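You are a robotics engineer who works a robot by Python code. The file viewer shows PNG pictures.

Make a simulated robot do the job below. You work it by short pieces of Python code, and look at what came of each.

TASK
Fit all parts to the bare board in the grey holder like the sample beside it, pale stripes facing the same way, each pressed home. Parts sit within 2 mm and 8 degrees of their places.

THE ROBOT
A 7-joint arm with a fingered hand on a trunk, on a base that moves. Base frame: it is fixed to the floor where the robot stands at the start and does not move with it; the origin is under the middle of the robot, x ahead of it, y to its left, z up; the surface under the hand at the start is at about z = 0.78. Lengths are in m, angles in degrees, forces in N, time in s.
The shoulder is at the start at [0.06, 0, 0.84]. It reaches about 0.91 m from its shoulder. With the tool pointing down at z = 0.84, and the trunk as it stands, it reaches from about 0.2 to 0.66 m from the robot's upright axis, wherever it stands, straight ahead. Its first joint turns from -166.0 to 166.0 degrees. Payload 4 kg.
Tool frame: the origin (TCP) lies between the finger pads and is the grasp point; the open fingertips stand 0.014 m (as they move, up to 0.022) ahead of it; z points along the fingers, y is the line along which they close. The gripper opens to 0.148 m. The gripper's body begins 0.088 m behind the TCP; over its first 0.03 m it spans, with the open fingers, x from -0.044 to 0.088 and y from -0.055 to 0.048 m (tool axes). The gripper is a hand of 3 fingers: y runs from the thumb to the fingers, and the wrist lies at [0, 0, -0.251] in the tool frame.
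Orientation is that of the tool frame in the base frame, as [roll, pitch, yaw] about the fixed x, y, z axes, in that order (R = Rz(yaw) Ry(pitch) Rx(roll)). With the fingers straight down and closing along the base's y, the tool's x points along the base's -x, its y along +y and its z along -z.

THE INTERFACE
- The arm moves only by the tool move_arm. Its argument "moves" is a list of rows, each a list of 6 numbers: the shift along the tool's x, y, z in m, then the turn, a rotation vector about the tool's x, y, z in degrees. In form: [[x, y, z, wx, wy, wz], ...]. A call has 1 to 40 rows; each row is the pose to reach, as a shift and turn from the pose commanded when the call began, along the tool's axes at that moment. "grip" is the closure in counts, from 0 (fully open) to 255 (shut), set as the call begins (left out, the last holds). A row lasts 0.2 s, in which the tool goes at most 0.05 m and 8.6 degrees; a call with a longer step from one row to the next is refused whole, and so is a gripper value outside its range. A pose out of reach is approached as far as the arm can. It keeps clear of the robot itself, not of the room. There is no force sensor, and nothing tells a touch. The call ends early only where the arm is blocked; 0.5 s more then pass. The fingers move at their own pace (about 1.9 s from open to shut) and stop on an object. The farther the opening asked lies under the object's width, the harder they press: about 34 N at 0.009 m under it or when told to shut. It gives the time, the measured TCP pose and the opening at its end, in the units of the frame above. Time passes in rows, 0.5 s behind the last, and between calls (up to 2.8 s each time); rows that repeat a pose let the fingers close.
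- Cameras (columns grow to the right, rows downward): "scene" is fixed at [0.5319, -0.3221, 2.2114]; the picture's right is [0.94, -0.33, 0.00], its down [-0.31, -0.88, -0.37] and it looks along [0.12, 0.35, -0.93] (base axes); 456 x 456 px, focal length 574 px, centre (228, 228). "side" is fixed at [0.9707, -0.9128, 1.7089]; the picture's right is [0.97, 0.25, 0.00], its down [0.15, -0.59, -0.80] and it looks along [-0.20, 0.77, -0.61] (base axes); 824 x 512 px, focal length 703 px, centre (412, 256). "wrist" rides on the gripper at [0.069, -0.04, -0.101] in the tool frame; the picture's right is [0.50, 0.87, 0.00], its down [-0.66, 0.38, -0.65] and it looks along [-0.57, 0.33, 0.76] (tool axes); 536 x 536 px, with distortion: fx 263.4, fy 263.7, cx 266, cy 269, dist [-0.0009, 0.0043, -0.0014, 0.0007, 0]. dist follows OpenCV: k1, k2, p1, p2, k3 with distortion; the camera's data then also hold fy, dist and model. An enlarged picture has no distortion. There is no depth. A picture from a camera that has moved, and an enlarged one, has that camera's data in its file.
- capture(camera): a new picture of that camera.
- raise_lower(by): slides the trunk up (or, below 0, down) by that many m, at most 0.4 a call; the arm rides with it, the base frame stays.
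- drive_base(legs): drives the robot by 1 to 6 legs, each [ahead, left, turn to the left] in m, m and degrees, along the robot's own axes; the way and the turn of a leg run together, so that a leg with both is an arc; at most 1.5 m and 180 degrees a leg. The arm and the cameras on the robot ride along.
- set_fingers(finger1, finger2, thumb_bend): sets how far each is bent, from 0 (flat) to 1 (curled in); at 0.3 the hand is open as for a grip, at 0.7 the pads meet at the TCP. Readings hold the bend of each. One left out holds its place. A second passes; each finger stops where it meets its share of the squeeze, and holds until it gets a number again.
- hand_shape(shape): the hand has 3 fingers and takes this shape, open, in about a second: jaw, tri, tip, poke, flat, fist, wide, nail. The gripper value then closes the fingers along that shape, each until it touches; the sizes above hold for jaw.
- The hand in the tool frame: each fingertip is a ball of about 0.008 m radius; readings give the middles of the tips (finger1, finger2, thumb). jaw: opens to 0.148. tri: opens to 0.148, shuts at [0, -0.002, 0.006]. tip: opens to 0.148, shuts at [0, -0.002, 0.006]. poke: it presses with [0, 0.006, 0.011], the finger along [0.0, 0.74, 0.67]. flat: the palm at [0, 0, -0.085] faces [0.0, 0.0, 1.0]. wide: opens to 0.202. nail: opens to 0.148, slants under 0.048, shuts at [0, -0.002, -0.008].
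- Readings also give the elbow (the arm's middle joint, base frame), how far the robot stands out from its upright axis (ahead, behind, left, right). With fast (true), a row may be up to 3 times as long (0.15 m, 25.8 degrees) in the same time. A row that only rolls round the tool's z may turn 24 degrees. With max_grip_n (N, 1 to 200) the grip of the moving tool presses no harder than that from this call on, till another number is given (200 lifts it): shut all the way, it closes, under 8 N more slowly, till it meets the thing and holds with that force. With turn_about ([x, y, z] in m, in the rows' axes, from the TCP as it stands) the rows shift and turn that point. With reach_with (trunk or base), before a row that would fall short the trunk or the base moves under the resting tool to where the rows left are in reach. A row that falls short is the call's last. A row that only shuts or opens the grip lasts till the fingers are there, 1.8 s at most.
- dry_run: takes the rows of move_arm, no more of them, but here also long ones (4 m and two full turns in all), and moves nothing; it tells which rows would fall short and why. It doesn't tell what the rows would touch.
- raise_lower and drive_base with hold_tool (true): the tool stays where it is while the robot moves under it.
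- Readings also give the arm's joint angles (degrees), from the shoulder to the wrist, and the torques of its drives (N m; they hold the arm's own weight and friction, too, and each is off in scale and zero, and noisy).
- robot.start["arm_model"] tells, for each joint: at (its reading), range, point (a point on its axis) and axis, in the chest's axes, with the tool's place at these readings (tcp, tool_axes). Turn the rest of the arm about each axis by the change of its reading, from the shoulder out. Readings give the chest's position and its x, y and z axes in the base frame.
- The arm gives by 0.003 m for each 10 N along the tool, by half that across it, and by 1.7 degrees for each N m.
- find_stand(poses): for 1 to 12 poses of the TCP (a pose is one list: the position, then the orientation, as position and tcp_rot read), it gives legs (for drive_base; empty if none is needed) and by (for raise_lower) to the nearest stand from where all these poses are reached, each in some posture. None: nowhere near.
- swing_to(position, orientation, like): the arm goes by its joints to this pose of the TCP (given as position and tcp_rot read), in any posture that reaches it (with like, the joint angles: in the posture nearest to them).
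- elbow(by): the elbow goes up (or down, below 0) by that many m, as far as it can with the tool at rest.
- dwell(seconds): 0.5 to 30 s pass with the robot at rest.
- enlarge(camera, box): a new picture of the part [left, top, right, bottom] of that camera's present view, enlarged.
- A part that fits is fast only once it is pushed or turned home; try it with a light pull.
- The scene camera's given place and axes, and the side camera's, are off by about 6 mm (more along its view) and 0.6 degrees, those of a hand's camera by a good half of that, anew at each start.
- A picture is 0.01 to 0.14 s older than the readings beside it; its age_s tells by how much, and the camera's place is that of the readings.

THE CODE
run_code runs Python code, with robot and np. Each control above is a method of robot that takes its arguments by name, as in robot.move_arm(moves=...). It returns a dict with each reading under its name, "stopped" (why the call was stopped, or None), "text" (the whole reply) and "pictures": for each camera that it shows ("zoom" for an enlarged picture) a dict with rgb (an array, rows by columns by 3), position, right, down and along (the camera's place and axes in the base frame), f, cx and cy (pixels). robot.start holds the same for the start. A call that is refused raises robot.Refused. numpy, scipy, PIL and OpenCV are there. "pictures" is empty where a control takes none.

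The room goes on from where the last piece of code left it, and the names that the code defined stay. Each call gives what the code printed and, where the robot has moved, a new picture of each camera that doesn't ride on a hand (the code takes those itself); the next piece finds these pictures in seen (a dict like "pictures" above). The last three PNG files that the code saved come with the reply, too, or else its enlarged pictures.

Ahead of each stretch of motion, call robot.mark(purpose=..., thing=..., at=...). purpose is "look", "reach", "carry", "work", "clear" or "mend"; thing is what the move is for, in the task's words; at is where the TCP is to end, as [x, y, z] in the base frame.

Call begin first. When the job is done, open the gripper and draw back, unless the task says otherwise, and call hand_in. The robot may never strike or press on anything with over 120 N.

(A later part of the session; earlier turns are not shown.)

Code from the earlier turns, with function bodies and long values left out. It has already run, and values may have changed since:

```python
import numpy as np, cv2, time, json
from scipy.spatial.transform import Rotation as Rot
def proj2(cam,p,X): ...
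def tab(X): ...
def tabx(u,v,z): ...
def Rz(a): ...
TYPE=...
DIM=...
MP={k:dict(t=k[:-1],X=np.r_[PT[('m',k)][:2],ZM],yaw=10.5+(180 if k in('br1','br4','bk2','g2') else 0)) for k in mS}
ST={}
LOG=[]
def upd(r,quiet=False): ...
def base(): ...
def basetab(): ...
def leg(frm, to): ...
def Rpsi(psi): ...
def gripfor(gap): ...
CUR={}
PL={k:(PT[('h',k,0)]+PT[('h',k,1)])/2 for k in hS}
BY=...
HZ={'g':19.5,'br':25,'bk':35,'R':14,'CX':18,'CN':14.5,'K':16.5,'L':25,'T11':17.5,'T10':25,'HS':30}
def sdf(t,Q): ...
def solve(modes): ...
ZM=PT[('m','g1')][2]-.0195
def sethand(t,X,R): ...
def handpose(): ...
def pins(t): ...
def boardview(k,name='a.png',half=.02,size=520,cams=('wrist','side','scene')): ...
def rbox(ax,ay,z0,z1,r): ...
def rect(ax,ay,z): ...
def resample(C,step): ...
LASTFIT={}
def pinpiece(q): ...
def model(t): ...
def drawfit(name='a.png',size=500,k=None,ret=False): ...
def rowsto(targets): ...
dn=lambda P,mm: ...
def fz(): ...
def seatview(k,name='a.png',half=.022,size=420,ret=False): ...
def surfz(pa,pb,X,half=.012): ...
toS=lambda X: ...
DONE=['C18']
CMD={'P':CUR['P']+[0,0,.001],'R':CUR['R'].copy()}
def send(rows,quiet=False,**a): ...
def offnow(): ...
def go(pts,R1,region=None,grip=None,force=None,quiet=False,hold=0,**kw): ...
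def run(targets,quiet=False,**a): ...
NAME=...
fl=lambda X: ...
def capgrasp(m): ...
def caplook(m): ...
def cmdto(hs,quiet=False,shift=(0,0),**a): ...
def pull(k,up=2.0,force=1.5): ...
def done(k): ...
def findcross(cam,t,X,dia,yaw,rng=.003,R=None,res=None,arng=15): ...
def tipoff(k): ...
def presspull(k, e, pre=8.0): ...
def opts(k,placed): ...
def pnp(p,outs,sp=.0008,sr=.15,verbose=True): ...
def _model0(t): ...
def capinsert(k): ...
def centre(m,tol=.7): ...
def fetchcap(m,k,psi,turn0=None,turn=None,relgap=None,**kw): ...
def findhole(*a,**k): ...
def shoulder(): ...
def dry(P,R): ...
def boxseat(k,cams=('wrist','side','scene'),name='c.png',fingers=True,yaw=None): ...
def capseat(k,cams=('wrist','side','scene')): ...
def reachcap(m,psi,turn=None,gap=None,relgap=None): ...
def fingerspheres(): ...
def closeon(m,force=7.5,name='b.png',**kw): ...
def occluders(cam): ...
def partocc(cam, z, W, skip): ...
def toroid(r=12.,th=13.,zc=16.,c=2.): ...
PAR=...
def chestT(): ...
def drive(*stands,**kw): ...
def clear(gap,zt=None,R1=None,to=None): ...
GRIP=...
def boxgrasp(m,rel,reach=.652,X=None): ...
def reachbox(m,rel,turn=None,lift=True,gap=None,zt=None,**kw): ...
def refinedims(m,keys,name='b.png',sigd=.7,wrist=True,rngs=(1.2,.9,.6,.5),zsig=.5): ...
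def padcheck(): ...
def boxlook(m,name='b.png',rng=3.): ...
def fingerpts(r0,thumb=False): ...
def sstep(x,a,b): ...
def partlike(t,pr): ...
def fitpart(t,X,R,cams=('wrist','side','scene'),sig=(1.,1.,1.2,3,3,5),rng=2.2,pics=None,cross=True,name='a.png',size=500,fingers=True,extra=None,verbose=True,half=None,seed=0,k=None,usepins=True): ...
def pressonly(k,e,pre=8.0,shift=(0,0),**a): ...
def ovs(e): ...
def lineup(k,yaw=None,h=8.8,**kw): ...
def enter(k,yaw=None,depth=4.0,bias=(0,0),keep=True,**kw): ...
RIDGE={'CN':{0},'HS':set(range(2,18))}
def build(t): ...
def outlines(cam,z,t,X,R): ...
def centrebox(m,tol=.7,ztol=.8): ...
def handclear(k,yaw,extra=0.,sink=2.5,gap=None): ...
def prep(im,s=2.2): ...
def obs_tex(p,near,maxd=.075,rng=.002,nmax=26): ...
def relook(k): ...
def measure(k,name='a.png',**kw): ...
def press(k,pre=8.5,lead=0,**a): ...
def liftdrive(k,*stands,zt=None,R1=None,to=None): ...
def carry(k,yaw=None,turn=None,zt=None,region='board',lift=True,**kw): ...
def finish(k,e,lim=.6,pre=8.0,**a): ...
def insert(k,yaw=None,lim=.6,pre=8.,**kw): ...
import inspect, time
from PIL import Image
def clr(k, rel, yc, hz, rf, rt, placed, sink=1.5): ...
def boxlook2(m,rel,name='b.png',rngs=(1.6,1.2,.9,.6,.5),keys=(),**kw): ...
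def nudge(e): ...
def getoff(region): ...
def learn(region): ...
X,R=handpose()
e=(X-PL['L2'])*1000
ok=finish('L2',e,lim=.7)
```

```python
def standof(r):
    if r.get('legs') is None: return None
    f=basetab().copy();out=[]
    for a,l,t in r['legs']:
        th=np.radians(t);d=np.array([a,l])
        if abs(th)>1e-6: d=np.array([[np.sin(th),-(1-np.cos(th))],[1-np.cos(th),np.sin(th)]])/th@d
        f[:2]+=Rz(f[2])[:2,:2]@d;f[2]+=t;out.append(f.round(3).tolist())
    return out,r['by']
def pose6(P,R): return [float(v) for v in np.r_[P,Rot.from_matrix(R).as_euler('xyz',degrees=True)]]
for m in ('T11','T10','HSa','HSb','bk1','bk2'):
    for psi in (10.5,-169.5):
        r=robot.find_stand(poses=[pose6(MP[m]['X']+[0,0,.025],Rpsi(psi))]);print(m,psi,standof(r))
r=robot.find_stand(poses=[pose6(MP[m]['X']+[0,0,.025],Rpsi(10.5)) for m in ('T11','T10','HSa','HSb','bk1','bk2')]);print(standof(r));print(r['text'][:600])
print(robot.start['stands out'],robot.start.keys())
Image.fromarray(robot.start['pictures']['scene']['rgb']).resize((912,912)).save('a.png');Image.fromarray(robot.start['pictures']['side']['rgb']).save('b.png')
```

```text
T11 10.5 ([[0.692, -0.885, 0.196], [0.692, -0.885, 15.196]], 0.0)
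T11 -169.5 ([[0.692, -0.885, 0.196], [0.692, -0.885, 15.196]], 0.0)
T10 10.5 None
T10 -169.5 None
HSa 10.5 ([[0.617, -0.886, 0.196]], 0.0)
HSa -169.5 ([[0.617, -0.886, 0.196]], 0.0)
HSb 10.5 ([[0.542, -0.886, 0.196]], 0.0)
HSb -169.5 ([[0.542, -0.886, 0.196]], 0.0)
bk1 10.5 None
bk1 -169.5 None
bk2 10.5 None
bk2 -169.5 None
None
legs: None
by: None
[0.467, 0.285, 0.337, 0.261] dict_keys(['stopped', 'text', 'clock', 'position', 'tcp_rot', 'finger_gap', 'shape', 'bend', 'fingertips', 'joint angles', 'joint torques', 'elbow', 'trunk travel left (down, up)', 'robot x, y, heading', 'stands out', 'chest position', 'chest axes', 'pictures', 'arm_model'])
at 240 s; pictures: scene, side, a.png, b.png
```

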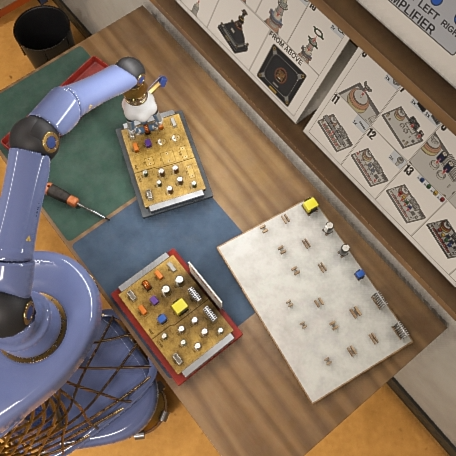

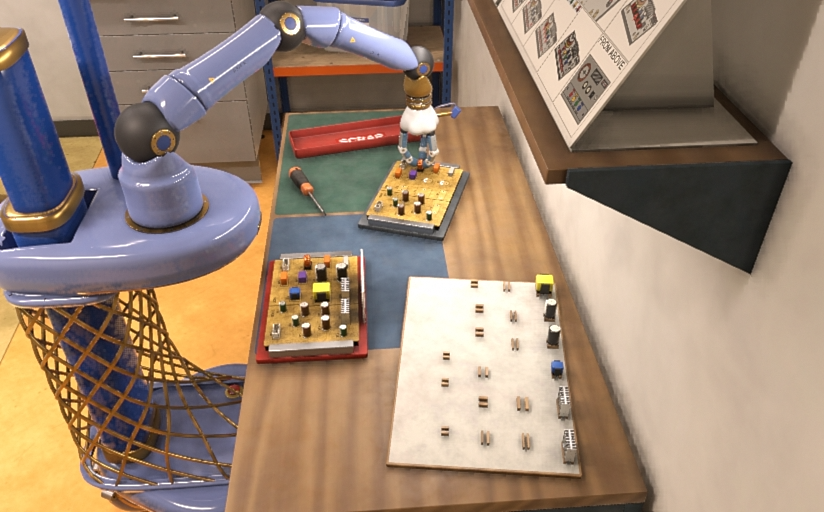

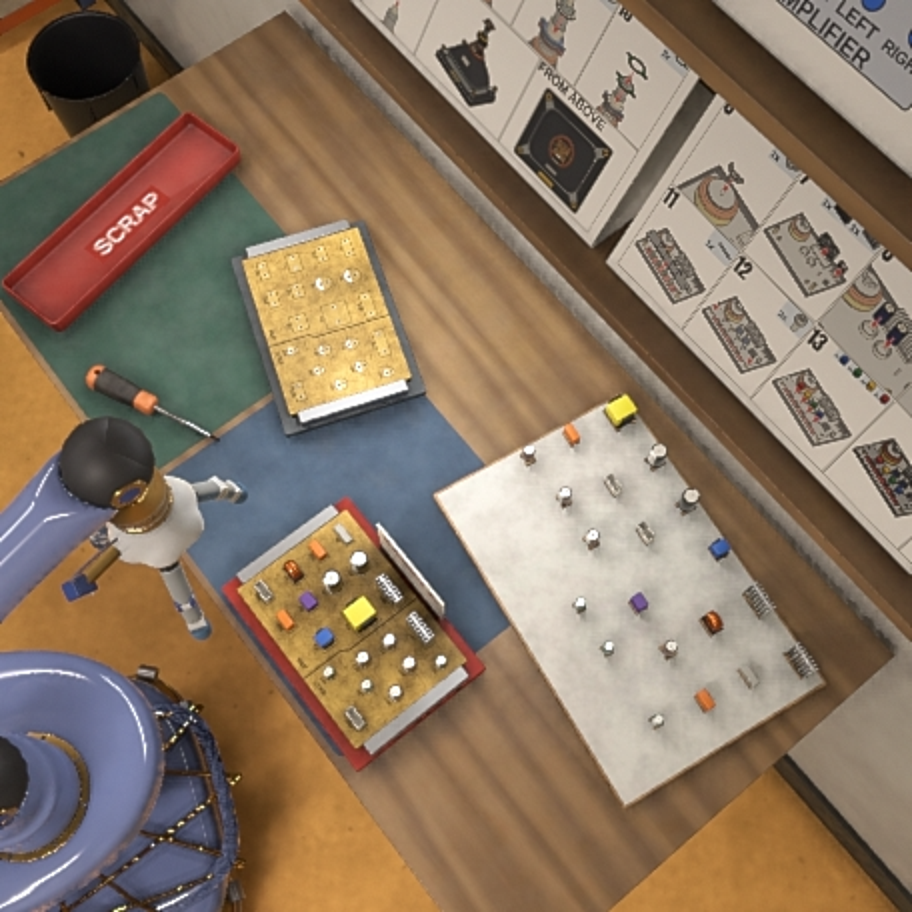

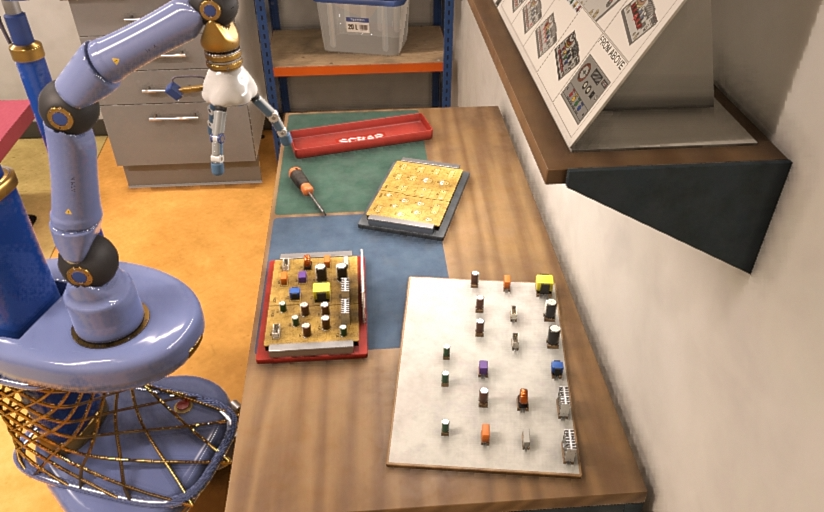

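```python
import cv2
from PIL import ImageDraw
def gridpic(c,z,bx,by,hd,zs,name,scale=2):
    im=Image.fromarray(z['rgb']).resize((z['rgb'].shape[1]*scale,z['rgb'].shape[0]*scale),Image.LANCZOS);d=ImageDraw.Draw(im)
    for zz,col in zs:
        for rad in (.21,.26,.30):
            a=np.radians(np.arange(0,360,2.));W=np.c_[bx+rad*np.cos(a),by+rad*np.sin(a),a*0+zz];q=proj2(c,z,W)*scale
            for u,v in q: d.ellipse([u-1,v-1,u+1,v+1],fill=col)
        W=np.array([[bx,by,zz],[bx+.35*np.cos(np.radians(hd)),by+.35*np.sin(np.radians(hd)),zz]]);q=proj2(c,z,W)*scale;d.line([tuple(q[0]),tuple(q[1])],fill=col)
    return im
s0=robot.start['pictures']
im1=gridpic('scene',s0['scene'],0,0,0,[(0.03,'red'),(.25,'lime')],'a',4).crop((0,1100,700,1824))
x,y,hd=base();p1=robot.capture(camera='scene')['pictures']['scene']
im2=gridpic('scene',p1,x,y,hd,[(0.03,'red'),(.25,'lime')],'a',4).crop((0,1100,800,1824))
M=Image.new('RGB',(1500,724));M.paste(im1,(0,0));M.paste(im2,(700,0));M.save('a.png')
im1=gridpic('side',s0['side'],0,0,0,[(0.03,'red'),(.25,'lime')],'a',3).crop((0,900,800,1536))
p2=robot.capture(camera='side')['pictures']['side'];im2=gridpic('side',p2,x,y,hd,[(0.03,'red'),(.25,'lime')],'a',3).crop((0,900,800,1536))
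M=Image.new('RGB',(1600,636));M.paste(im1,(0,0));M.paste(im2,(800,0));M.save('b.png')
print(sorted(set(tuple(l['stands out'][1:2]) for l in LOG)))
```

```text
[(0.285,), (0.297,), (0.298,), (0.299,), (0.3,), (0.316,), (0.317,)]
at 240 s; pictures: a.png, b.png
```

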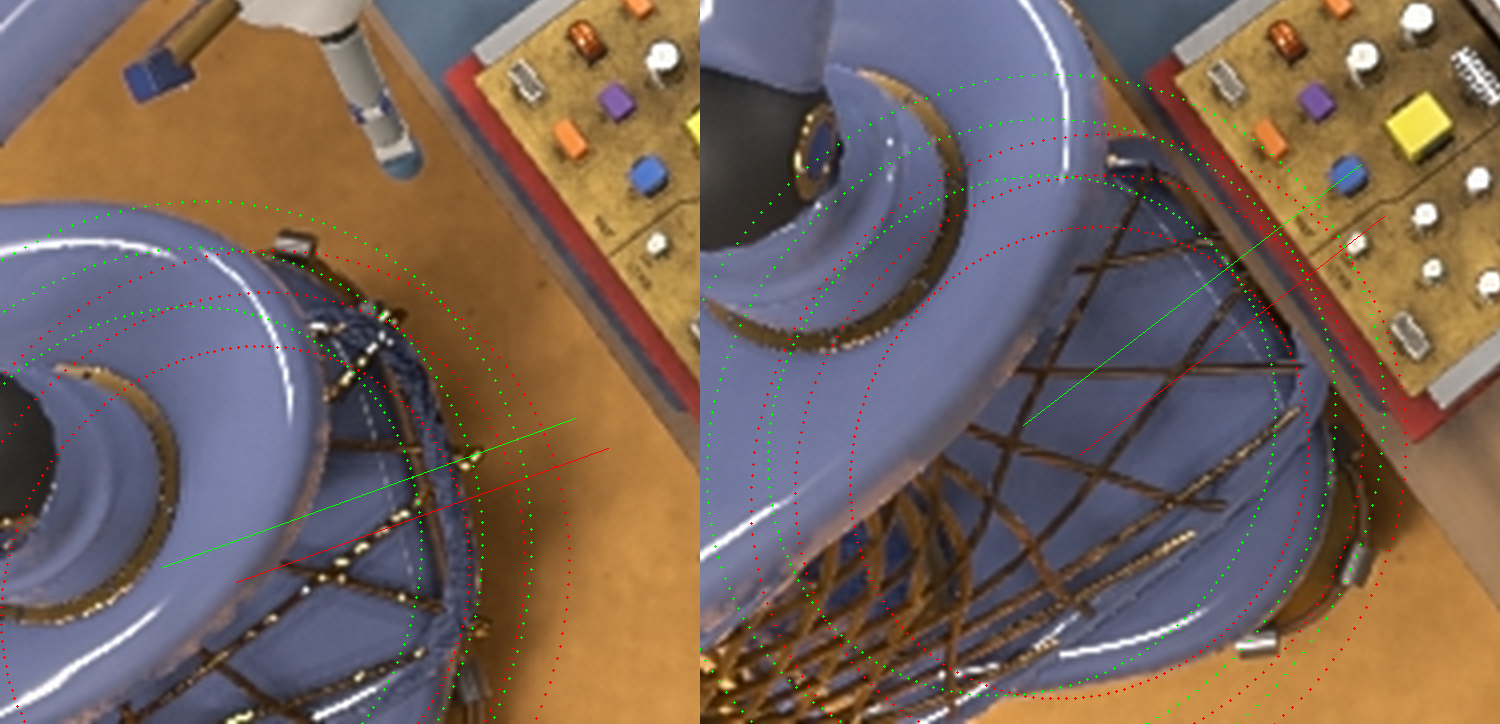

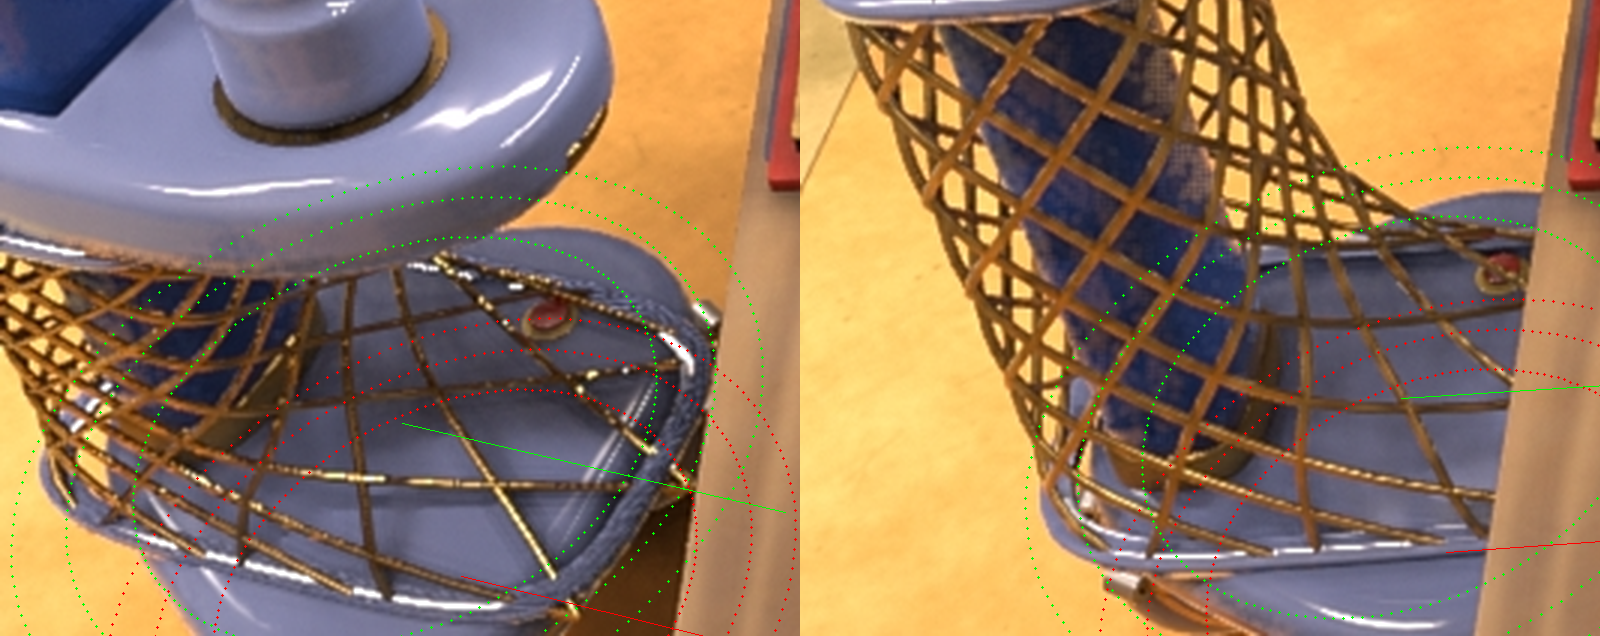

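```python
ims=[]
for m,keys in (('T11',['a','yb','h','b','ca','ch','ba','bb','hb','r']),('T10',['a','yb','h','b','ca','ch','ba','bb','hb','r']),('HSa',['a','b','h'])):
    refinedims(m,keys,name='a.png',wrist=False,rngs=(1.5,1.2,.9,.6,.5));ims.append(Image.open('a.png').copy())
M=Image.new('RGB',(max(i.width for i in ims),sum(i.height for i in ims)));y=0
for i in ims: M.paste(i,(0,y));y+=i.height
M.save('a.png')
```

```text
T11 {'a': 20.15, 'yb': 16.09, 'h': 18.24, 'b': 22.03, 'ca': 11.01, 'ch': 16.89, 'ba': 17.6, 'bb': 19.95, 'hb': 2.75, 'r': 2.26} xy [-0.28 -0.6 ] cam [-0.28 -0.6  -0.  ] rms 0.034
T10 {'a': 32.11, 'yb': 26.83, 'h': 26.34, 'b': 36.26, 'ca': 17.52, 'ch': 24.33, 'ba': 28.08, 'bb': 32.26, 'hb': 4.16, 'r': 2.89} xy [ 0.09 -0.17] cam [ 0.09 -0.17 -0.  ] rms 0.039
HS {'a': 12.67, 'b': 36.6, 'h': 30.02} xy [ 0.57 -0.56] cam [ 0.57 -0.56 -0.  ] rms 0.048
at 240 s; pictures: a.png
```

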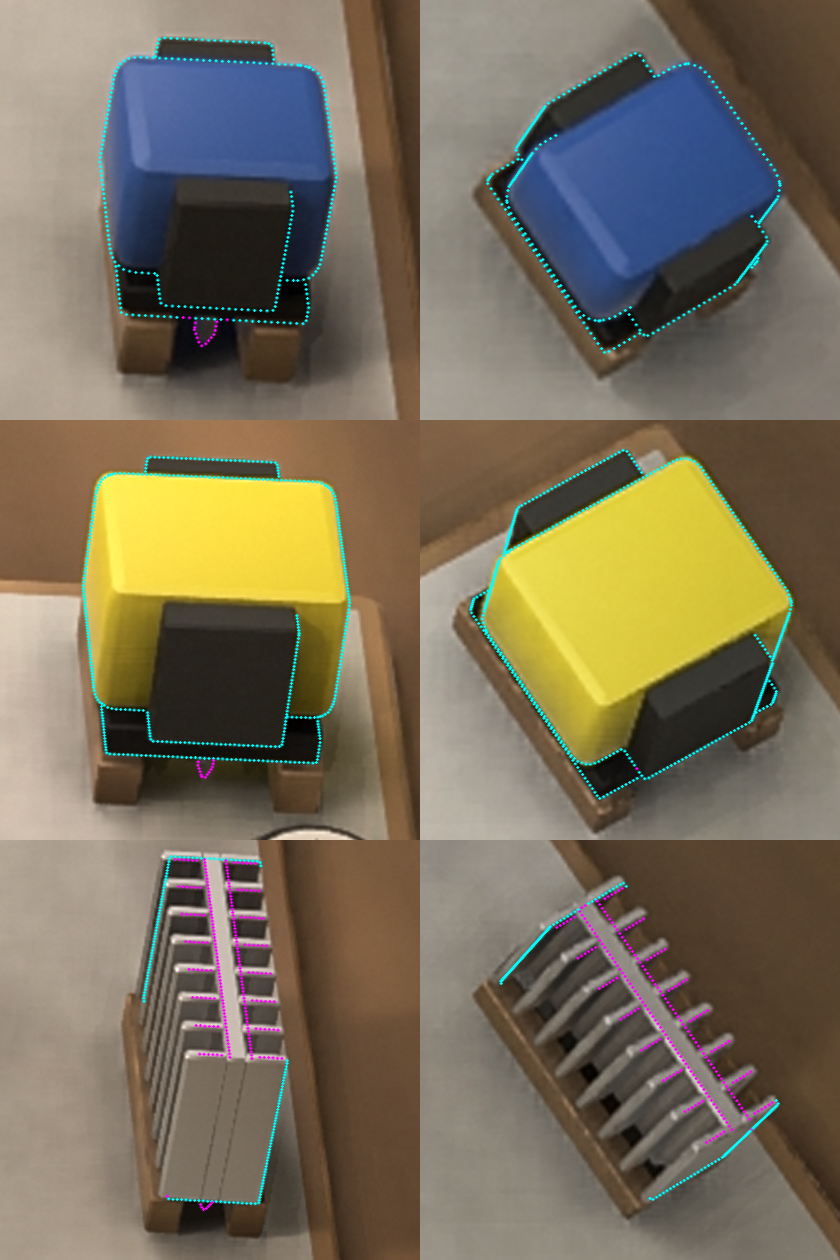

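```python
MP['HSa']['X']=MP['HSa']['X']-np.array([.57,-.56,0])/1000;PAR['HS'].update(a=14,b=38,h=29.3);build('HS')
DIM['T11']=(20.1,22.1,18.2);DIM['T10']=(32.1,36.2,26.3)
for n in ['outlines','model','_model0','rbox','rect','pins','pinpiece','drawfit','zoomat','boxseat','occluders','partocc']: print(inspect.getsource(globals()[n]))
print({k:((pins(k)-PL[k])@Rz(BY)*1000).round(1).tolist() for k in ('HS9','HS12','T10','T11','C6')})
ims=[]
for m in ('HSa','HSb'):
    LASTFIT.update(t='HS',X=MP[m]['X'],R=Rz(10.5),pics=MP[m]['pics'],used={c:(lambda Q:(Q,np.ones(len(Q),bool)))(outlines(c,z,'HS',MP[m]['X'],Rz(10.5))[0]) for c,z in MP[m]['pics'].items()},half=.028);drawfit('a.png',640);ims.append(Image.open('a.png').copy())
ims[0].save('a.png');ims[1].save('b.png')
```

```text
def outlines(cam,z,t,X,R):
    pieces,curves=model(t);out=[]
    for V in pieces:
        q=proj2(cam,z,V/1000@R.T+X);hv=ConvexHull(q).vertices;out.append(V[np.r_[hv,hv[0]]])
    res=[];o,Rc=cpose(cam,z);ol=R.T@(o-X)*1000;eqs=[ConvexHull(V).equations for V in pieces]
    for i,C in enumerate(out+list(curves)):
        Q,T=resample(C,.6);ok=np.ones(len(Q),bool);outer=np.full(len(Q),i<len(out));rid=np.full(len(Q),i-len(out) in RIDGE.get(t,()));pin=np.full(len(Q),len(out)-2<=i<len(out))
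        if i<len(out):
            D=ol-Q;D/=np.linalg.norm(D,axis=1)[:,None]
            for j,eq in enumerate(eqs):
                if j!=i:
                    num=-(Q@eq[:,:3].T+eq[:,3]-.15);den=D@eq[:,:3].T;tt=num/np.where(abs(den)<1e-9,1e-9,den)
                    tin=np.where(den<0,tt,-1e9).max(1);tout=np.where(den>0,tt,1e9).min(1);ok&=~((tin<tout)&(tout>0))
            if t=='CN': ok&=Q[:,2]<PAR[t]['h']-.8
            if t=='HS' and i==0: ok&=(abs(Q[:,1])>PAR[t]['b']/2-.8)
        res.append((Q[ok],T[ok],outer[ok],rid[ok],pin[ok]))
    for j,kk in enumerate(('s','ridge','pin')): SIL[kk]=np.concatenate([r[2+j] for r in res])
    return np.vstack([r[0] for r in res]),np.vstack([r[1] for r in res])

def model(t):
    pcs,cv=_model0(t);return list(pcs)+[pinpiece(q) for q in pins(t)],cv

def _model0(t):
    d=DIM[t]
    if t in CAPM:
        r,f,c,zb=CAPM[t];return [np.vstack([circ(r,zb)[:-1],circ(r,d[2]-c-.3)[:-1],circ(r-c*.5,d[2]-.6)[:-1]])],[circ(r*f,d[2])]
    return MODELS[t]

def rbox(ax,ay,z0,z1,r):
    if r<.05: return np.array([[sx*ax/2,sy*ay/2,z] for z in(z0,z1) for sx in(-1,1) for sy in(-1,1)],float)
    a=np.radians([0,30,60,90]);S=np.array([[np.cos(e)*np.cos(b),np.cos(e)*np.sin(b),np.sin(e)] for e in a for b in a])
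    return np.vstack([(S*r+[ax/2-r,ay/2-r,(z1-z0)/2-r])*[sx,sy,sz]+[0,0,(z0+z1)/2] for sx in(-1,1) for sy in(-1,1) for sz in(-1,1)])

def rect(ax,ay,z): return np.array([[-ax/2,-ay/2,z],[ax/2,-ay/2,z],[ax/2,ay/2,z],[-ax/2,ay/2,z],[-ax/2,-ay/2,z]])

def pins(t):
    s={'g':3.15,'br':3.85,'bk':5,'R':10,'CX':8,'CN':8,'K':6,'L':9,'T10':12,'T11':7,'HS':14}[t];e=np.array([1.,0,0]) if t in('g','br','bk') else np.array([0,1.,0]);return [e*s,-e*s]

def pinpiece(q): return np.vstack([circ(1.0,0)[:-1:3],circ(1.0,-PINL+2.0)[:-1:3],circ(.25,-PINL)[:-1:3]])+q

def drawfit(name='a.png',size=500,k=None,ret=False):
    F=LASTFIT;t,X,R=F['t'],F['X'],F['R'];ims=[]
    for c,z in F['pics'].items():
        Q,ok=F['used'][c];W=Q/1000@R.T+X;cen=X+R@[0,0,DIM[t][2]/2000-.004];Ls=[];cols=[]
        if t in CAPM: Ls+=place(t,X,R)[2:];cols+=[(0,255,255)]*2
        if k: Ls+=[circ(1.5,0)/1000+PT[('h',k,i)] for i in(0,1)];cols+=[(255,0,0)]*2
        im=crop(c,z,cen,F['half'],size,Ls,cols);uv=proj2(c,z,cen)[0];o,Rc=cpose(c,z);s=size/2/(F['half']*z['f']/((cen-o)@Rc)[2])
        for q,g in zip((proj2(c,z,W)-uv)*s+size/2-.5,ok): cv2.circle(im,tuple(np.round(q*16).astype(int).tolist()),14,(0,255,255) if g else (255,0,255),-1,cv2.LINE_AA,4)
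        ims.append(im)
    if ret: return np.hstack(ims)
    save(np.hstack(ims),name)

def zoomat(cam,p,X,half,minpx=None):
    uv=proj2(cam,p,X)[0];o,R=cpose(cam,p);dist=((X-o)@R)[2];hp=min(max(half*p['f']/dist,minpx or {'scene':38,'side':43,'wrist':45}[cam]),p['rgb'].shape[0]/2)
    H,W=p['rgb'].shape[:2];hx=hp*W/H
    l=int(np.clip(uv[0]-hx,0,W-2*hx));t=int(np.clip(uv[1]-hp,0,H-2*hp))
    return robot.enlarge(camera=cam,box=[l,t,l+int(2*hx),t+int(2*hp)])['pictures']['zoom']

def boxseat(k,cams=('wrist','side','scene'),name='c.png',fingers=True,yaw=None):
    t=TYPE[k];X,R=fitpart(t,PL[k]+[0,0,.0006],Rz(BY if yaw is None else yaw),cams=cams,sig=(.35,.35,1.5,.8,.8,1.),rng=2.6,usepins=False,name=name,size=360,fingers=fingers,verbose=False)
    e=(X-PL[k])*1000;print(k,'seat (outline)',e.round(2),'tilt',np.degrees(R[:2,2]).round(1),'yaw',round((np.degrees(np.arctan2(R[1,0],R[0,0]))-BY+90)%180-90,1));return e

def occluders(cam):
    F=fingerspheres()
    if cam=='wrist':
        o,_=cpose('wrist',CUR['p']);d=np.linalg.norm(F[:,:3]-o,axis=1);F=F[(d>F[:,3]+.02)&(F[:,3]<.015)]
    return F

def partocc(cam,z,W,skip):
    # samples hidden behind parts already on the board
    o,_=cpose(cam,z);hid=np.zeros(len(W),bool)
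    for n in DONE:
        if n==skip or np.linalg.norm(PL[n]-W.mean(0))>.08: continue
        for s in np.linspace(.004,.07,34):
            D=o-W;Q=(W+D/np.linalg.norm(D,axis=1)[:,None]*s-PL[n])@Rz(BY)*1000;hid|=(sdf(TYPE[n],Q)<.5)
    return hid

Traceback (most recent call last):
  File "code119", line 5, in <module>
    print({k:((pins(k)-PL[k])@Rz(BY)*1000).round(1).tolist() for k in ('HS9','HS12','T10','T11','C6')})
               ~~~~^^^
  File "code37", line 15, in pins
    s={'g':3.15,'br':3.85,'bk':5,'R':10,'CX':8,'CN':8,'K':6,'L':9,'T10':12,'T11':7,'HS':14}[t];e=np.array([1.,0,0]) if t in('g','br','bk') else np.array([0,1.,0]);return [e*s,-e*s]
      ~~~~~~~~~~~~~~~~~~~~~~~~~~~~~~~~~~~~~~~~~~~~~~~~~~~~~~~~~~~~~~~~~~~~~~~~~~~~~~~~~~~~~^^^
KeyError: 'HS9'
at 240 s; pictures: none, as the robot has not moved
```

```python
def overlay(m,name,size=640,half=.028):
    t=MP[m]['t'];LASTFIT.update(t=t,X=MP[m]['X'],R=Rz(10.5),pics=MP[m]['pics'],used={c:(lambda Q:(Q,np.ones(len(Q),bool)))(outlines(c,z,t,MP[m]['X'],Rz(10.5))[0]) for c,z in MP[m]['pics'].items()},half=half);drawfit(name,size)
overlay('HSa','a.png');overlay('HSb','b.png');print(RIDGE)
```

```text
{'CN': {0}, 'HS': {2, 3, 4, 5, 6, 7, 8, 9, 10, 11, 12, 13, 14, 15, 16, 17}}
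at 240 s; pictures: a.png, b.png
```

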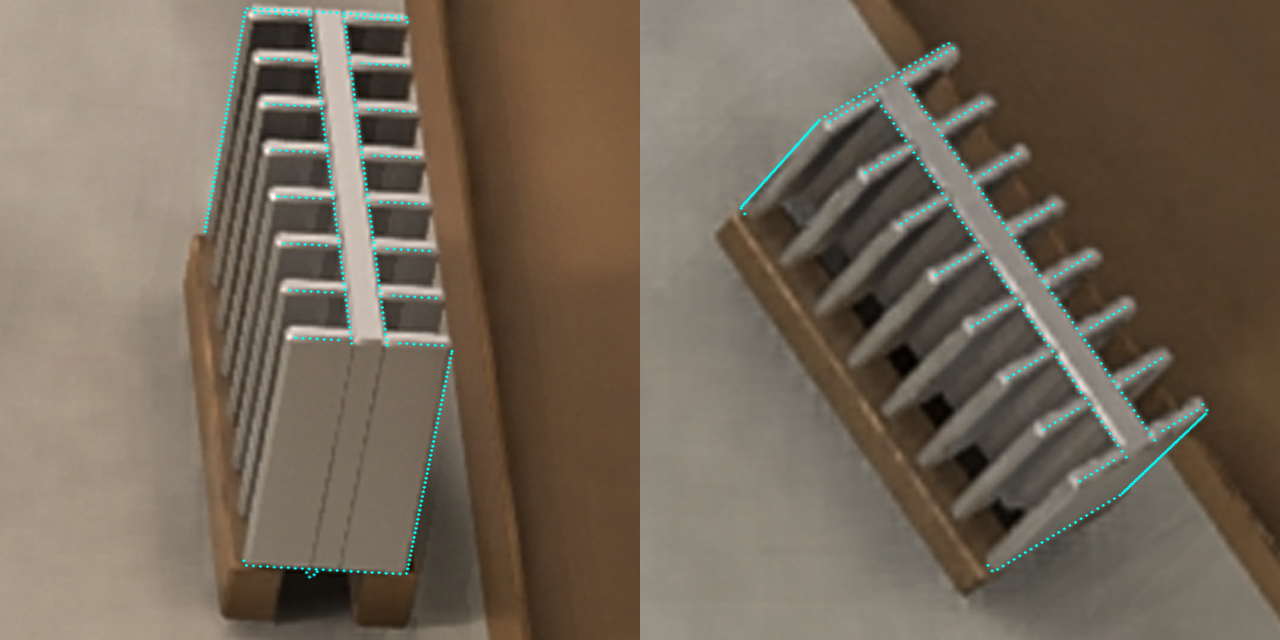

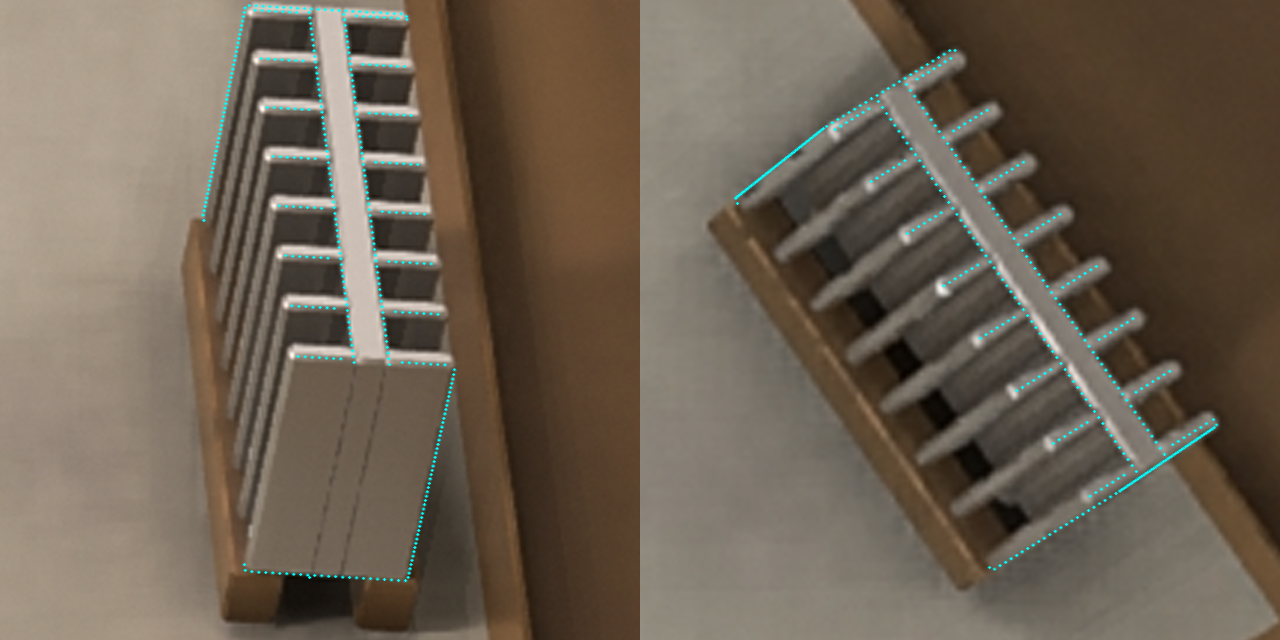

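```python
res=[]
for a in (13.6,14.0):
  for b in (37.2,37.6,38.0):
    for hh in (29.5,29.9,30.3):
        PAR['HS'].update(a=a,b=b,h=hh);build('HS');s=0;xs=[]
        for m in ('HSa','HSb'):
            X,R=fitpart('HS',MP[m]['X'],Rz(10.5),pics=MP[m]['pics'],sig=(.6,.6,.1,.05,.05,.1),rng=1.3,fingers=False,name=None,verbose=False,usepins=False);s+=LASTFIT['score']/LASTFIT['n'];xs.append(X)
        res.append((s,a,b,hh,xs))
res.sort(key=lambda r:-r[0])
for r in res[:6]: print(round(r[0],3),r[1:4],[((x-MP[m]['X'])*1000).round(2) for x,m in zip(r[4],('HSa','HSb'))])
_,a,b,hh,xs=res[0];PAR['HS'].update(a=a,b=b,h=hh);build('HS');DIM['HS']=(a,b,hh)
for x,m in zip(xs,('HSa','HSb')): MP[m]['X']=np.r_[x[:2],ZM]
overlay('HSa','a.png')
```

```text
0.793 (13.6, 37.6, 29.9) [array([-0.1 , -0.07, -0.01]), array([-0.11,  0.  , -0.04])]
0.79 (14.0, 37.6, 29.9) [array([-0.08, -0.06, -0.01]), array([-0.09,  0.  , -0.04])]
0.78 (13.6, 38.0, 29.9) [array([-0.11, -0.04,  0.  ]), array([-0.11, -0.03,  0.  ])]
0.778 (13.6, 37.6, 30.3) [array([-0.15, -0.13, -0.18]), array([-0.12, -0.06, -0.25])]
0.774 (14.0, 37.6, 30.3) [array([-0.13, -0.12, -0.2 ]), array([-0.13, -0.06, -0.25])]
0.77 (13.6, 38.0, 29.5) [array([-0.07,  0.01,  0.19]), array([-0.07,  0.01,  0.2 ])]
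at 240 s; pictures: a.png
```

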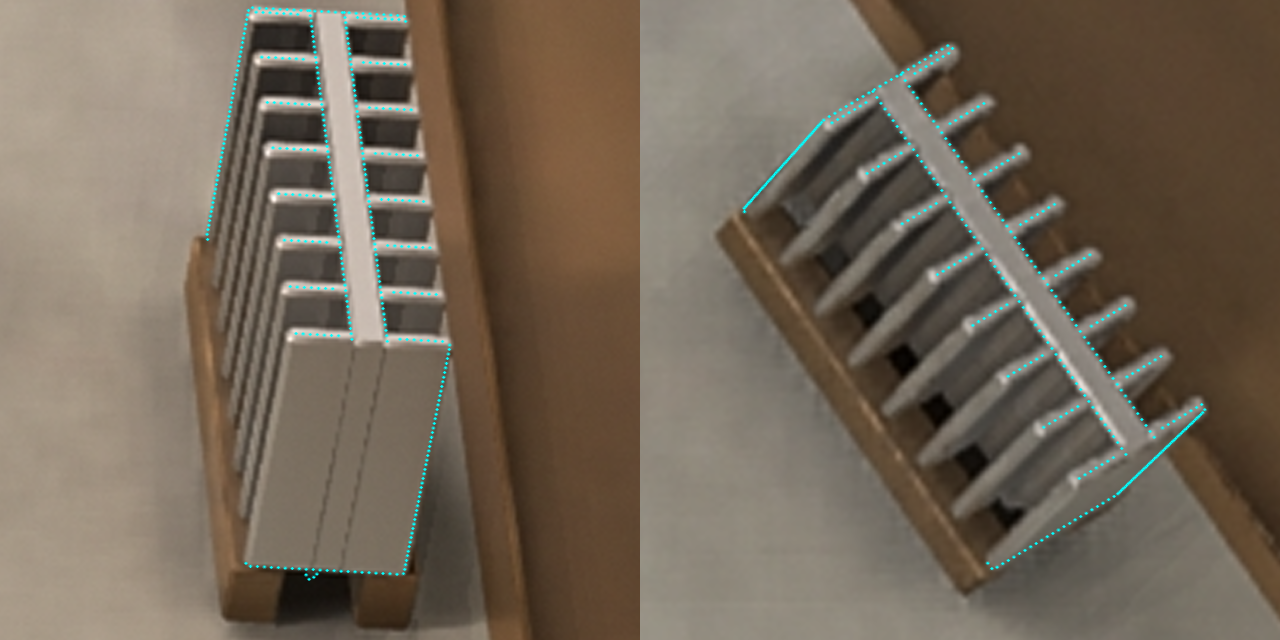

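```python
import itertools
_sdf0=sdf
def sdf(t,Q):
    def bx(a,b,h,r=0.): e=np.c_[abs(Q[:,0])-a/2+r,abs(Q[:,1])-b/2+r,Q[:,2]-h+r];return np.linalg.norm(np.clip(e,0,None),axis=1)+np.minimum(e.max(1),0)-r
    if t in('T10','T11'): p=PAR[t];return np.minimum(bx(p['a'],p['yb'],p['h'],1.),bx(p['ca'],p['b'],p['ch']))
    return _sdf0(t,Q)
HZ.update(T11=19.,T10=26.,HS=31.5,bk=35.)
def optlist(t):
    out=[]
    if t=='bk': return [dict(mode='c',rel=r,yc=0,rf=18.,rt=18.) for r in range(-180,180,5)]
    a,b=DIM[t][0]/2,DIM[t][1]/2;B=7.
    for mode,rels in(('A',(0,180)),('A2',(90,-90))):
        if mode=='A2' and t=='HS': continue
        aa,bb=(a,b) if mode=='A' else (b,a)
        for yf in {'T11':(2,3,4,5) if mode=='A' else (2,3),'T10':(3,5,7,8) if mode=='A' else (3,5,6),'HS':(-1,1,3,5,7)}[t]:
            rf=(aa+B)/.866;yc=rf/2-yf
            for rel in rels: out.append(dict(mode=mode,rel=rel,yf=yf,yc=yc,rf=rf,rt=bb+B-yc))
    if t=='HS':
        for rf in(13,15,17,18.5):
            yc=rf/2-B-a
            for rel in(90,-90): out.append(dict(mode='B',rel=rel,yf=rf,yc=yc,rf=rf,rt=a+B-yc))
    return out
def clrall(k,o,hz=None):
    hz=hz or HZ[TYPE[k]];R=Rpsi(BY+o['rel']);res={n:99. for n in PL if n!=k}
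    for ex,sink in((0.3,1.5),(3.2,-1.)):
        P=PL[k]+[0,0,(hz-sink)/1000]-R[:,1]*o['yc']/1000;Ws=[];rs=[]
        for i,(a,r0) in enumerate(((30,o['rf']),(150,o['rf']),(270,o['rt']))):
            F=fingerpts(r0+ex,i==2);Ws.append(P+(np.outer(F[:,0],Rz(a)[:,0])+np.outer(-F[:,1],[0,0,1]))/1000@R.T);rs.append(F[:,2])
        W=np.vstack(Ws);rs=np.concatenate(rs)
        for n in res: res[n]=min(res[n],float((sdf(TYPE[n],(W-PL[n])@Rz(BY)*1000)-rs).min()))
    return res
REM=['T11','T10','HS9','HS12','C7','C6'];TAB={k:[(o,clrall(k,o)) for o in optlist(TYPE[k])] for k in REM}
def bestfor(k,placed,top=1,pen=True):
    L=[]
    for o,c in TAB[k]:
        n=min(placed,key=lambda n:c[n]);L.append((c[n]-(.12*abs(o['rf']-o['rt']) if pen else 0),c[n],n,o))
    L.sort(key=lambda e:-e[0]);return L[:top]
outs=[]
for order in itertools.permutations(REM):
    pl=list(DONE);sc_=0;info=[]
    for k in order:
        s,c,n,o=bestfor(k,pl)[0];sc_+=np.exp(-s/2.5);info.append((k,o['mode'],o['rel'],o.get('yf'),round(c,1),n));pl.append(k)
    outs.append((sc_,info))
outs.sort(key=lambda e:e[0])
last=None
for s,i in outs[:60]:
    if last is None or s-last>1e-4: print(round(s,2),i)
    last=s
Image.fromarray(np.zeros((8,8,3),np.uint8)).save('a.png')
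```

```text
0.5 [('T11', 'A', 0, 5, 6.4, 'C18'), ('T10', 'A', 180, 8, 5.7, 'T11'), ('HS12', 'A', 180, -1, 5.4, 'C13'), ('HS9', 'B', 90, 18.5, 5.8, 'T10'), ('C7', 'c', -170, None, 9.4, 'CX3'), ('C6', 'c', -40, None, 11.1, 'C7')]
0.5 [('T11', 'A', 0, 5, 6.4, 'C18'), ('T10', 'A', 180, 8, 5.7, 'T11'), ('C7', 'c', -170, None, 9.4, 'CX3'), ('HS12', 'A', 180, -1, 5.4, 'C13'), ('C6', 'c', -25, None, 12.0, 'T10'), ('HS9', 'B', 90, 18.5, 5.8, 'C6')]
0.56 [('T11', 'A', 0, 5, 6.4, 'C18'), ('HS12', 'A', 180, -1, 5.4, 'C13'), ('C6', 'c', -120, None, 17.8, 'R1'), ('T10', 'A', 180, 8, 5.7, 'T11'), ('HS9', 'B', 90, 18.5, 5.8, 'C6'), ('C7', 'c', -75, None, 6.1, 'K8')]
0.56 [('T11', 'A', 0, 5, 6.4, 'C18'), ('T10', 'A', 180, 8, 5.7, 'T11'), ('HS12', 'A', 180, -1, 5.4, 'C13'), ('C6', 'c', 0, None, 17.1, 'CX3'), ('HS9', 'B', 90, 18.5, 5.8, 'C6'), ('C7', 'c', -75, None, 6.1, 'K8')]
0.56 [('T11', 'A', 0, 5, 6.4, 'C18'), ('T10', 'A', 180, 8, 5.7, 'T11'), ('HS12', 'A', 180, -1, 5.4, 'C13'), ('HS9', 'B', 90, 18.5, 5.8, 'T10'), ('C6', 'c', -40, None, 11.6, 'HS9'), ('C7', 'c', -75, None, 6.1, 'K8')]
0.57 [('T11', 'A', 0, 5, 6.4, 'C18'), ('T10', 'A', 180, 8, 5.7, 'T11'), ('HS9', 'B', 90, 18.5, 5.8, 'T10'), ('HS12', 'B', -90, 18.5, 4.2, 'C13'), ('C7', 'c', -170, None, 9.4, 'CX3'), ('C6', 'c', -40, None, 11.1, 'C7')]
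0.57 [('T11', 'A', 0, 5, 6.4, 'C18'), ('T10', 'A', 180, 8, 5.7, 'T11'), ('C7', 'c', -170, None, 9.4, 'CX3'), ('C6', 'c', -25, None, 12.0, 'T10'), ('HS9', 'B', 90, 18.5, 5.8, 'C6'), ('HS12', 'B', -90, 18.5, 4.2, 'C13')]
0.62 [('T11', 'A', 0, 5, 6.4, 'C18'), ('C6', 'c', -120, None, 17.8, 'R1'), ('T10', 'A', 180, 8, 5.7, 'T11'), ('HS9', 'B', 90, 18.5, 5.8, 'C6'), ('HS12', 'B', -90, 18.5, 4.2, 'C13'), ('C7', 'c', -75, None, 6.1, 'K8')]
0.62 [('T11', 'A', 0, 5, 6.4, 'C18'), ('T10', 'A', 180, 8, 5.7, 'T11'), ('C6', 'c', 0, None, 17.1, 'CX3'), ('HS9', 'B', 90, 18.5, 5.8, 'C6'), ('C7', 'c', -75, None, 6.1, 'K8'), ('HS12', 'B', -90, 18.5, 4.2, 'C13')]
0.63 [('T11', 'A', 0, 5, 6.4, 'C18'), ('T10', 'A', 180, 8, 5.7, 'T11'), ('HS9', 'B', 90, 18.5, 5.8, 'T10'), ('HS12', 'B', -90, 18.5, 4.2, 'C13'), ('C6', 'c', -40, None, 11.6, 'HS9'), ('C7', 'c', -75, None, 6.1, 'K8')]
at 240 s; pictures: a.png
```

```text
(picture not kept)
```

```python
pl=list(DONE)
for k in ['T11','T10','HS12','HS9','C7','C6']:
    if TYPE[k]=='bk': print(k,[(o['rel'],round(min(c[n] for n in pl),1)) for o,c in TAB[k] if min(c[n] for n in pl)>5])
    else: print(k,[(o['mode'],o['rel'],o['yf'],round(o['yc'],1),round(o['rf'],1),round(o['rt'],1),round(c,1),n) for s,c,n,o in bestfor(k,pl,9,False)])
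    pl.append(k)
def arcpts(f,s,n=30):
    a,l,t=leg(np.array(f,float),np.array(s,float));out=[]
    for x in np.linspace(0,1,n):
        th=np.radians(t*x);d=np.array([a,l])*x
        if abs(th)>1e-6: d=np.array([[np.sin(th),-(1-np.cos(th))],[1-np.cos(th),np.sin(th)]])/th@d
        out.append(np.r_[np.array(f[:2])+Rz(f[2])[:2,:2]@d,f[2]+t*x])
    return np.array(out)
FOOT=np.array([[.105,y,.117] for y in np.linspace(-.18,.18,9)]+[[-.2+.305*s,sg*.18*s,.117] for s in np.linspace(0,.9,6) for sg in(1,-1)])
def baseclr(p):
    C=np.array(p[:2])+FOOT[:,:2]@Rz(p[2])[:2,:2].T;e=np.c_[.385-C[:,0],-.570-C[:,1]];d=np.linalg.norm(np.clip(e,0,None),axis=1)+np.minimum(e.max(1),0)
    return float((d-FOOT[:,2]).min()),float((1.023-C[:,0]-FOOT[:,2]).min())
def route(*st):
    P=np.vstack([arcpts(a,b) for a,b in zip(st,st[1:])]);c=np.array([baseclr(p) for p in P]);near=P[:,1]<-.28
    print('length',round(float(np.linalg.norm(np.diff(P[:,:2],axis=0),axis=1).sum()),2),'table (by the leg)',c[near,0].min().round(3),'table',c[:,0].min().round(3),'wall',c[:,1].min().round(3),'extent',P[:,:2].min(0).round(2));return P
b0=tuple(basetab())
for mid in ((.12,-.56,0),(.11,-.53,0),(.12,-.60,0),(.11,-.58,0)):
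    for end in ((.47,-.83,90),(.42,-.84,85),(.55,-.82,90),(.62,-.81,90),(.70,-.81,90)):
        print(mid,end,end=' ');route(b0,mid,end)
Image.fromarray(np.zeros((8,8,3),np.uint8)).save('a.png')
```

```text
T11 [('A', 0, 2, 7.8, 19.7, 10.2, 6.4, 'C18'), ('A', 0, 3, 6.8, 19.7, 11.2, 6.4, 'C18'), ('A', 0, 4, 5.8, 19.7, 12.2, 6.4, 'C18'), ('A', 0, 5, 4.8, 19.7, 13.2, 6.4, 'C18'), ('A', 180, 2, 7.8, 19.7, 10.2, 4.8, 'K8'), ('A', 180, 3, 6.8, 19.7, 11.2, 4.8, 'K8'), ('A', 180, 5, 4.8, 19.7, 13.2, 4.8, 'K8'), ('A', 180, 4, 5.8, 19.7, 12.2, 4.8, 'K8'), ('A2', -90, 2, 8.4, 20.8, 8.6, 0.3, 'K8')]
T10 [('A', 180, 8, 5.3, 26.6, 19.8, 5.7, 'T11'), ('A', 180, 7, 6.3, 26.6, 18.8, 5.1, 'T11'), ('A', 180, 5, 8.3, 26.6, 16.8, 4.1, 'T11'), ('A2', 90, 3, 11.5, 29.0, 11.6, 3.5, 'C15'), ('A', 180, 3, 10.3, 26.6, 14.8, 3.2, 'T11'), ('A2', 90, 5, 9.5, 29.0, 13.6, 1.8, 'C15'), ('A2', 90, 6, 8.5, 29.0, 14.6, 1.0, 'C15'), ('A', 0, 3, 10.3, 26.6, 14.8, 0.5, 'C13'), ('A', 0, 7, 6.3, 26.6, 18.8, 0.5, 'C13')]
HS12 [('A', 180, -1, 9.0, 15.9, 16.8, 5.4, 'C13'), ('A', 180, 1, 7.0, 15.9, 18.8, 4.3, 'C14'), ('B', -90, 18.5, -4.5, 18.5, 18.4, 4.2, 'C13'), ('B', -90, 13, -7.3, 13, 21.1, 4.2, 'C13'), ('B', -90, 15, -6.3, 15, 20.1, 4.2, 'C13'), ('B', -90, 17, -5.3, 17, 19.1, 4.2, 'C13'), ('A', 180, 3, 5.0, 15.9, 20.8, 3.1, 'C14'), ('A', 180, 5, 3.0, 15.9, 22.8, 2.0, 'C14'), ('B', 90, 13, -7.3, 13, 21.1, 1.0, 'C14')]
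HS9 [('B', 90, 18.5, -4.5, 18.5, 18.4, 5.8, 'T10'), ('B', 90, 17, -5.3, 17, 19.1, 5.2, 'T10'), ('B', 90, 15, -6.3, 15, 20.1, 4.5, 'T10'), ('B', 90, 13, -7.3, 13, 21.1, 3.8, 'T10'), ('B', -90, 13, -7.3, 13, 21.1, 0.3, 'T10'), ('B', -90, 15, -6.3, 15, 20.1, 0.3, 'T10'), ('B', -90, 17, -5.3, 17, 19.1, 0.3, 'T10'), ('B', -90, 18.5, -4.5, 18.5, 18.4, 0.3, 'T10'), ('A', 0, 7, 1.0, 15.9, 24.8, -1.9, 'T10')]
C7 [(-180, 7.4), (-175, 8.3), (-170, 9.4), (-165, 8.3), (-160, 6.9), (-155, 5.8), (-150, 5.1), (-85, 5.7), (-80, 5.8), (-75, 6.1), (-70, 6.5), (-65, 6.9), (-60, 7.3), (-55, 8.1), (-50, 8.4), (-45, 6.1), (30, 5.4), (35, 5.5), (40, 5.6), (45, 5.9), (50, 6.2), (55, 6.7), (60, 7.3), (65, 8.1), (70, 8.4), (75, 6.1), (155, 5.5), (160, 5.6), (165, 5.9), (170, 6.2), (175, 6.7)]
C6 [(-170, 6.3), (-165, 8.1), (-160, 7.8), (-155, 7.0), (-150, 6.8), (-50, 6.7), (-45, 8.9), (-40, 11.1), (-35, 9.6), (-30, 7.5), (-25, 5.5), (70, 6.3), (75, 8.1), (80, 7.8), (85, 7.0), (90, 6.8)]
(0.12, -0.56, 0) (0.47, -0.83, 90) length 1.07 table (by the leg) 0.021 table -0.001 wall 0.256 extent [ 0.12 -0.83]
(0.12, -0.56, 0) (0.42, -0.84, 85) length 1.02 table (by the leg) 0.021 table -0.001 wall 0.298 extent [ 0.12 -0.84]
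(0.12, -0.56, 0) (0.55, -0.82, 90) length 1.13 table (by the leg) -0.001 table -0.001 wall 0.176 extent [ 0.12 -0.83]
(0.12, -0.56, 0) (0.62, -0.81, 90) length 1.2 table (by the leg) -0.021 table -0.021 wall 0.106 extent [ 0.12 -0.83]
(0.12, -0.56, 0) (0.7, -0.81, 90) length 1.28 table (by the leg) -0.037 table -0.037 wall 0.026 extent [ 0.12 -0.84]
(0.11, -0.53, 0) (0.47, -0.83, 90) length 1.07 table (by the leg) 0.019 table -0.001 wall 0.256 extent [ 0.11 -0.83]
(0.11, -0.53, 0) (0.42, -0.84, 85) length 1.03 table (by the leg) 0.028 table -0.001 wall 0.298 extent [ 0.11 -0.84]
(0.11, -0.53, 0) (0.55, -0.82, 90) length 1.13 table (by the leg) -0.003 table -0.003 wall 0.176 extent [ 0.11 -0.83]
(0.11, -0.53, 0) (0.62, -0.81, 90) length 1.19 table (by the leg) -0.022 table -0.022 wall 0.106 extent [ 0.11 -0.83]
(0.11, -0.53, 0) (0.7, -0.81, 90) length 1.27 table (by the leg) -0.039 table -0.039 wall 0.026 extent [ 0.11 -0.84]
(0.12, -0.6, 0) (0.47, -0.83, 90) length 1.08 table (by the leg) 0.02 table -0.001 wall 0.256 extent [ 0.12 -0.84]
(0.12, -0.6, 0) (0.42, -0.84, 85) length 1.04 table (by the leg) 0.02 table -0.001 wall 0.298 extent [ 0.12 -0.84]
(0.12, -0.6, 0) (0.55, -0.82, 90) length 1.15 table (by the leg) 0.007 table -0.001 wall 0.176 extent [ 0.12 -0.84]
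(0.12, -0.6, 0) (0.62, -0.81, 90) length 1.22 table (by the leg) -0.013 table -0.013 wall 0.106 extent [ 0.12 -0.84]
(0.12, -0.6, 0) (0.7, -0.81, 90) length 1.3 table (by the leg) -0.029 table -0.029 wall 0.026 extent [ 0.12 -0.85]
(0.11, -0.58, 0) (0.47, -0.83, 90) length 1.08 table (by the leg) 0.026 table -0.001 wall 0.256 extent [ 0.11 -0.83]
(0.11, -0.58, 0) (0.42, -0.84, 85) length 1.04 table (by the leg) 0.026 table -0.001 wall 0.298 extent [ 0.11 -0.84]
(0.11, -0.58, 0) (0.55, -0.82, 90) length 1.15 table (by the leg) 0.007 table -0.001 wall 0.176 extent [ 0.11 -0.83]
(0.11, -0.58, 0) (0.62, -0.81, 90) length 1.22 table (by the leg) -0.013 table -0.013 wall 0.106 extent [ 0.11 -0.84]
(0.11, -0.58, 0) (0.7, -0.81, 90) length 1.3 table (by the leg) -0.029 table -0.029 wall 0.026 extent [ 0.11 -0.85]
at 240 s; pictures: a.png
```

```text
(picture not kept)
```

```python
from scipy.optimize import minimize
def midfor(front,end,need=.035):
    def cost(x):
        mid=(x[0],x[1],x[2]*100);P=np.vstack([arcpts(front,mid,24),arcpts(mid,end,30)]);c=np.array([baseclr(p)[0] for p in P]);req=np.interp(P[:,1],[-.30,-.05],[need*.7,-.002]);req[P[:,1]<-.40]=need
        req=np.minimum(req,np.where(P[:,0]>.45,baseclr(end)[0]-.001,1))
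        return np.linalg.norm(np.diff(P[:,:2],axis=0),axis=1).sum()+.002*(abs(mid[2]-front[2])+abs(end[2]-mid[2]))+30*np.clip(req-c,0,None).max()
    r=min((minimize(cost,x0,method='Nelder-Mead',options=dict(xatol=1e-3,fatol=1e-3)) for x0 in([.10,-.58,.01],[.1,-.7,.15],[.12,-.8,.3])),key=lambda r:r.fun);return (round(r.x[0],3),round(r.x[1],3),round(r.x[2]*100,1))
def resync(): CMD['P']=ST['P'].copy();CMD['R']=ST['R'].copy();CUR['P']=ST['P'].copy();CUR['R']=ST['R'].copy()
def orbit(stand):
    P0_=ST['P'].copy();r=upd(robot.drive_base(legs=[leg(basetab(),np.array(stand,float))],hold_tool=True),True);resync()
    print('base',basetab(),'t',r['clock'],r['stopped'] or '','tool moved',((ST['P']-P0_)*1000).round(1),'q',r['joint angles'],'elbow',tab(np.array(r['elbow'])).round(2));return r
b0=tuple(basetab());END=(.48,-.84,90.);MID=midfor(b0,END);print(MID);P=route(b0,MID,END)
def sh(p): return np.array(p[:2])+.06*Rz(p[2])[:2,0]
HOVER=np.array([.735,-.385]);print('reach on the way',[round(float(np.linalg.norm(sh(p)-HOVER)),3) for p in arcpts(MID,END,8)])
pre=np.array(b0[:2])+Rz(b0[2]-MID[2])[:2,:2]@(HOVER-MID[:2]);print('before the drive',pre)
Image.fromarray(np.zeros((8,8,3),np.uint8)).save('a.png')
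```

```text
(np.float64(0.104), np.float64(-0.58), np.float64(1.1))
length 1.1 table (by the leg) 0.029 table -0.001 wall 0.246 extent [ 0.1  -0.84]
reach on the way [0.603, 0.605, 0.6, 0.588, 0.568, 0.542, 0.509, 0.47]
before the drive [0.7979 0.1978]
at 240 s; pictures: a.png
```

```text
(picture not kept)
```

```python
def leave(gap,to_uv,psi,turn=None,zt=.89):
    k=DONE[-1];Pe=tabx(to_uv[0],to_uv[1],zt);robot.mark(purpose='clear',thing=NAME[TYPE[k]]+' '+k,at=fl(Pe))
    up=zt-CUR['P'][2];L=up+np.linalg.norm((Pe-CUR['P'])[:2])
    go([np.r_[CUR['P'][:2],zt],Pe],Rpsi(psi),grip=gripfor(gap),turn=turn,v0=.003,v1=.012,rad=.015,rspan=(min(.75*up/L,.8),1),quiet=True)
GRIP['T11'].update(yc=5.3,hz=19.,gap=36)
leave(.023,pre,-85.,turn=96)
robot.mark(purpose='reach',thing=NAME['T11'],at=fl(MP['T11']['X']+[0,0,.019]))
r=drive(MID)
if not r['stopped']: r=orbit(END)
print(tab(ST['P']),ST['stands out'])
boxseat('L2',('side','scene'))
```

```text
base [ 0.1436 -0.1594  0.4877] t 249.1 stopped in leg 1: the robot was blocked (the scanner: something stands in the base's way); the commanded pose is now the measured one reading-CMD [ 3.5 -1.7  2.2]
[0.7781 0.0292 0.8902] [0.685, 0.311, 0.337, 0.305]
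L2 seat (outline) [ 0.16  0.72 -0.92] tilt [-0.7 -1.2] yaw -0.4
at 249 s; pictures: scene, side, c.png
```

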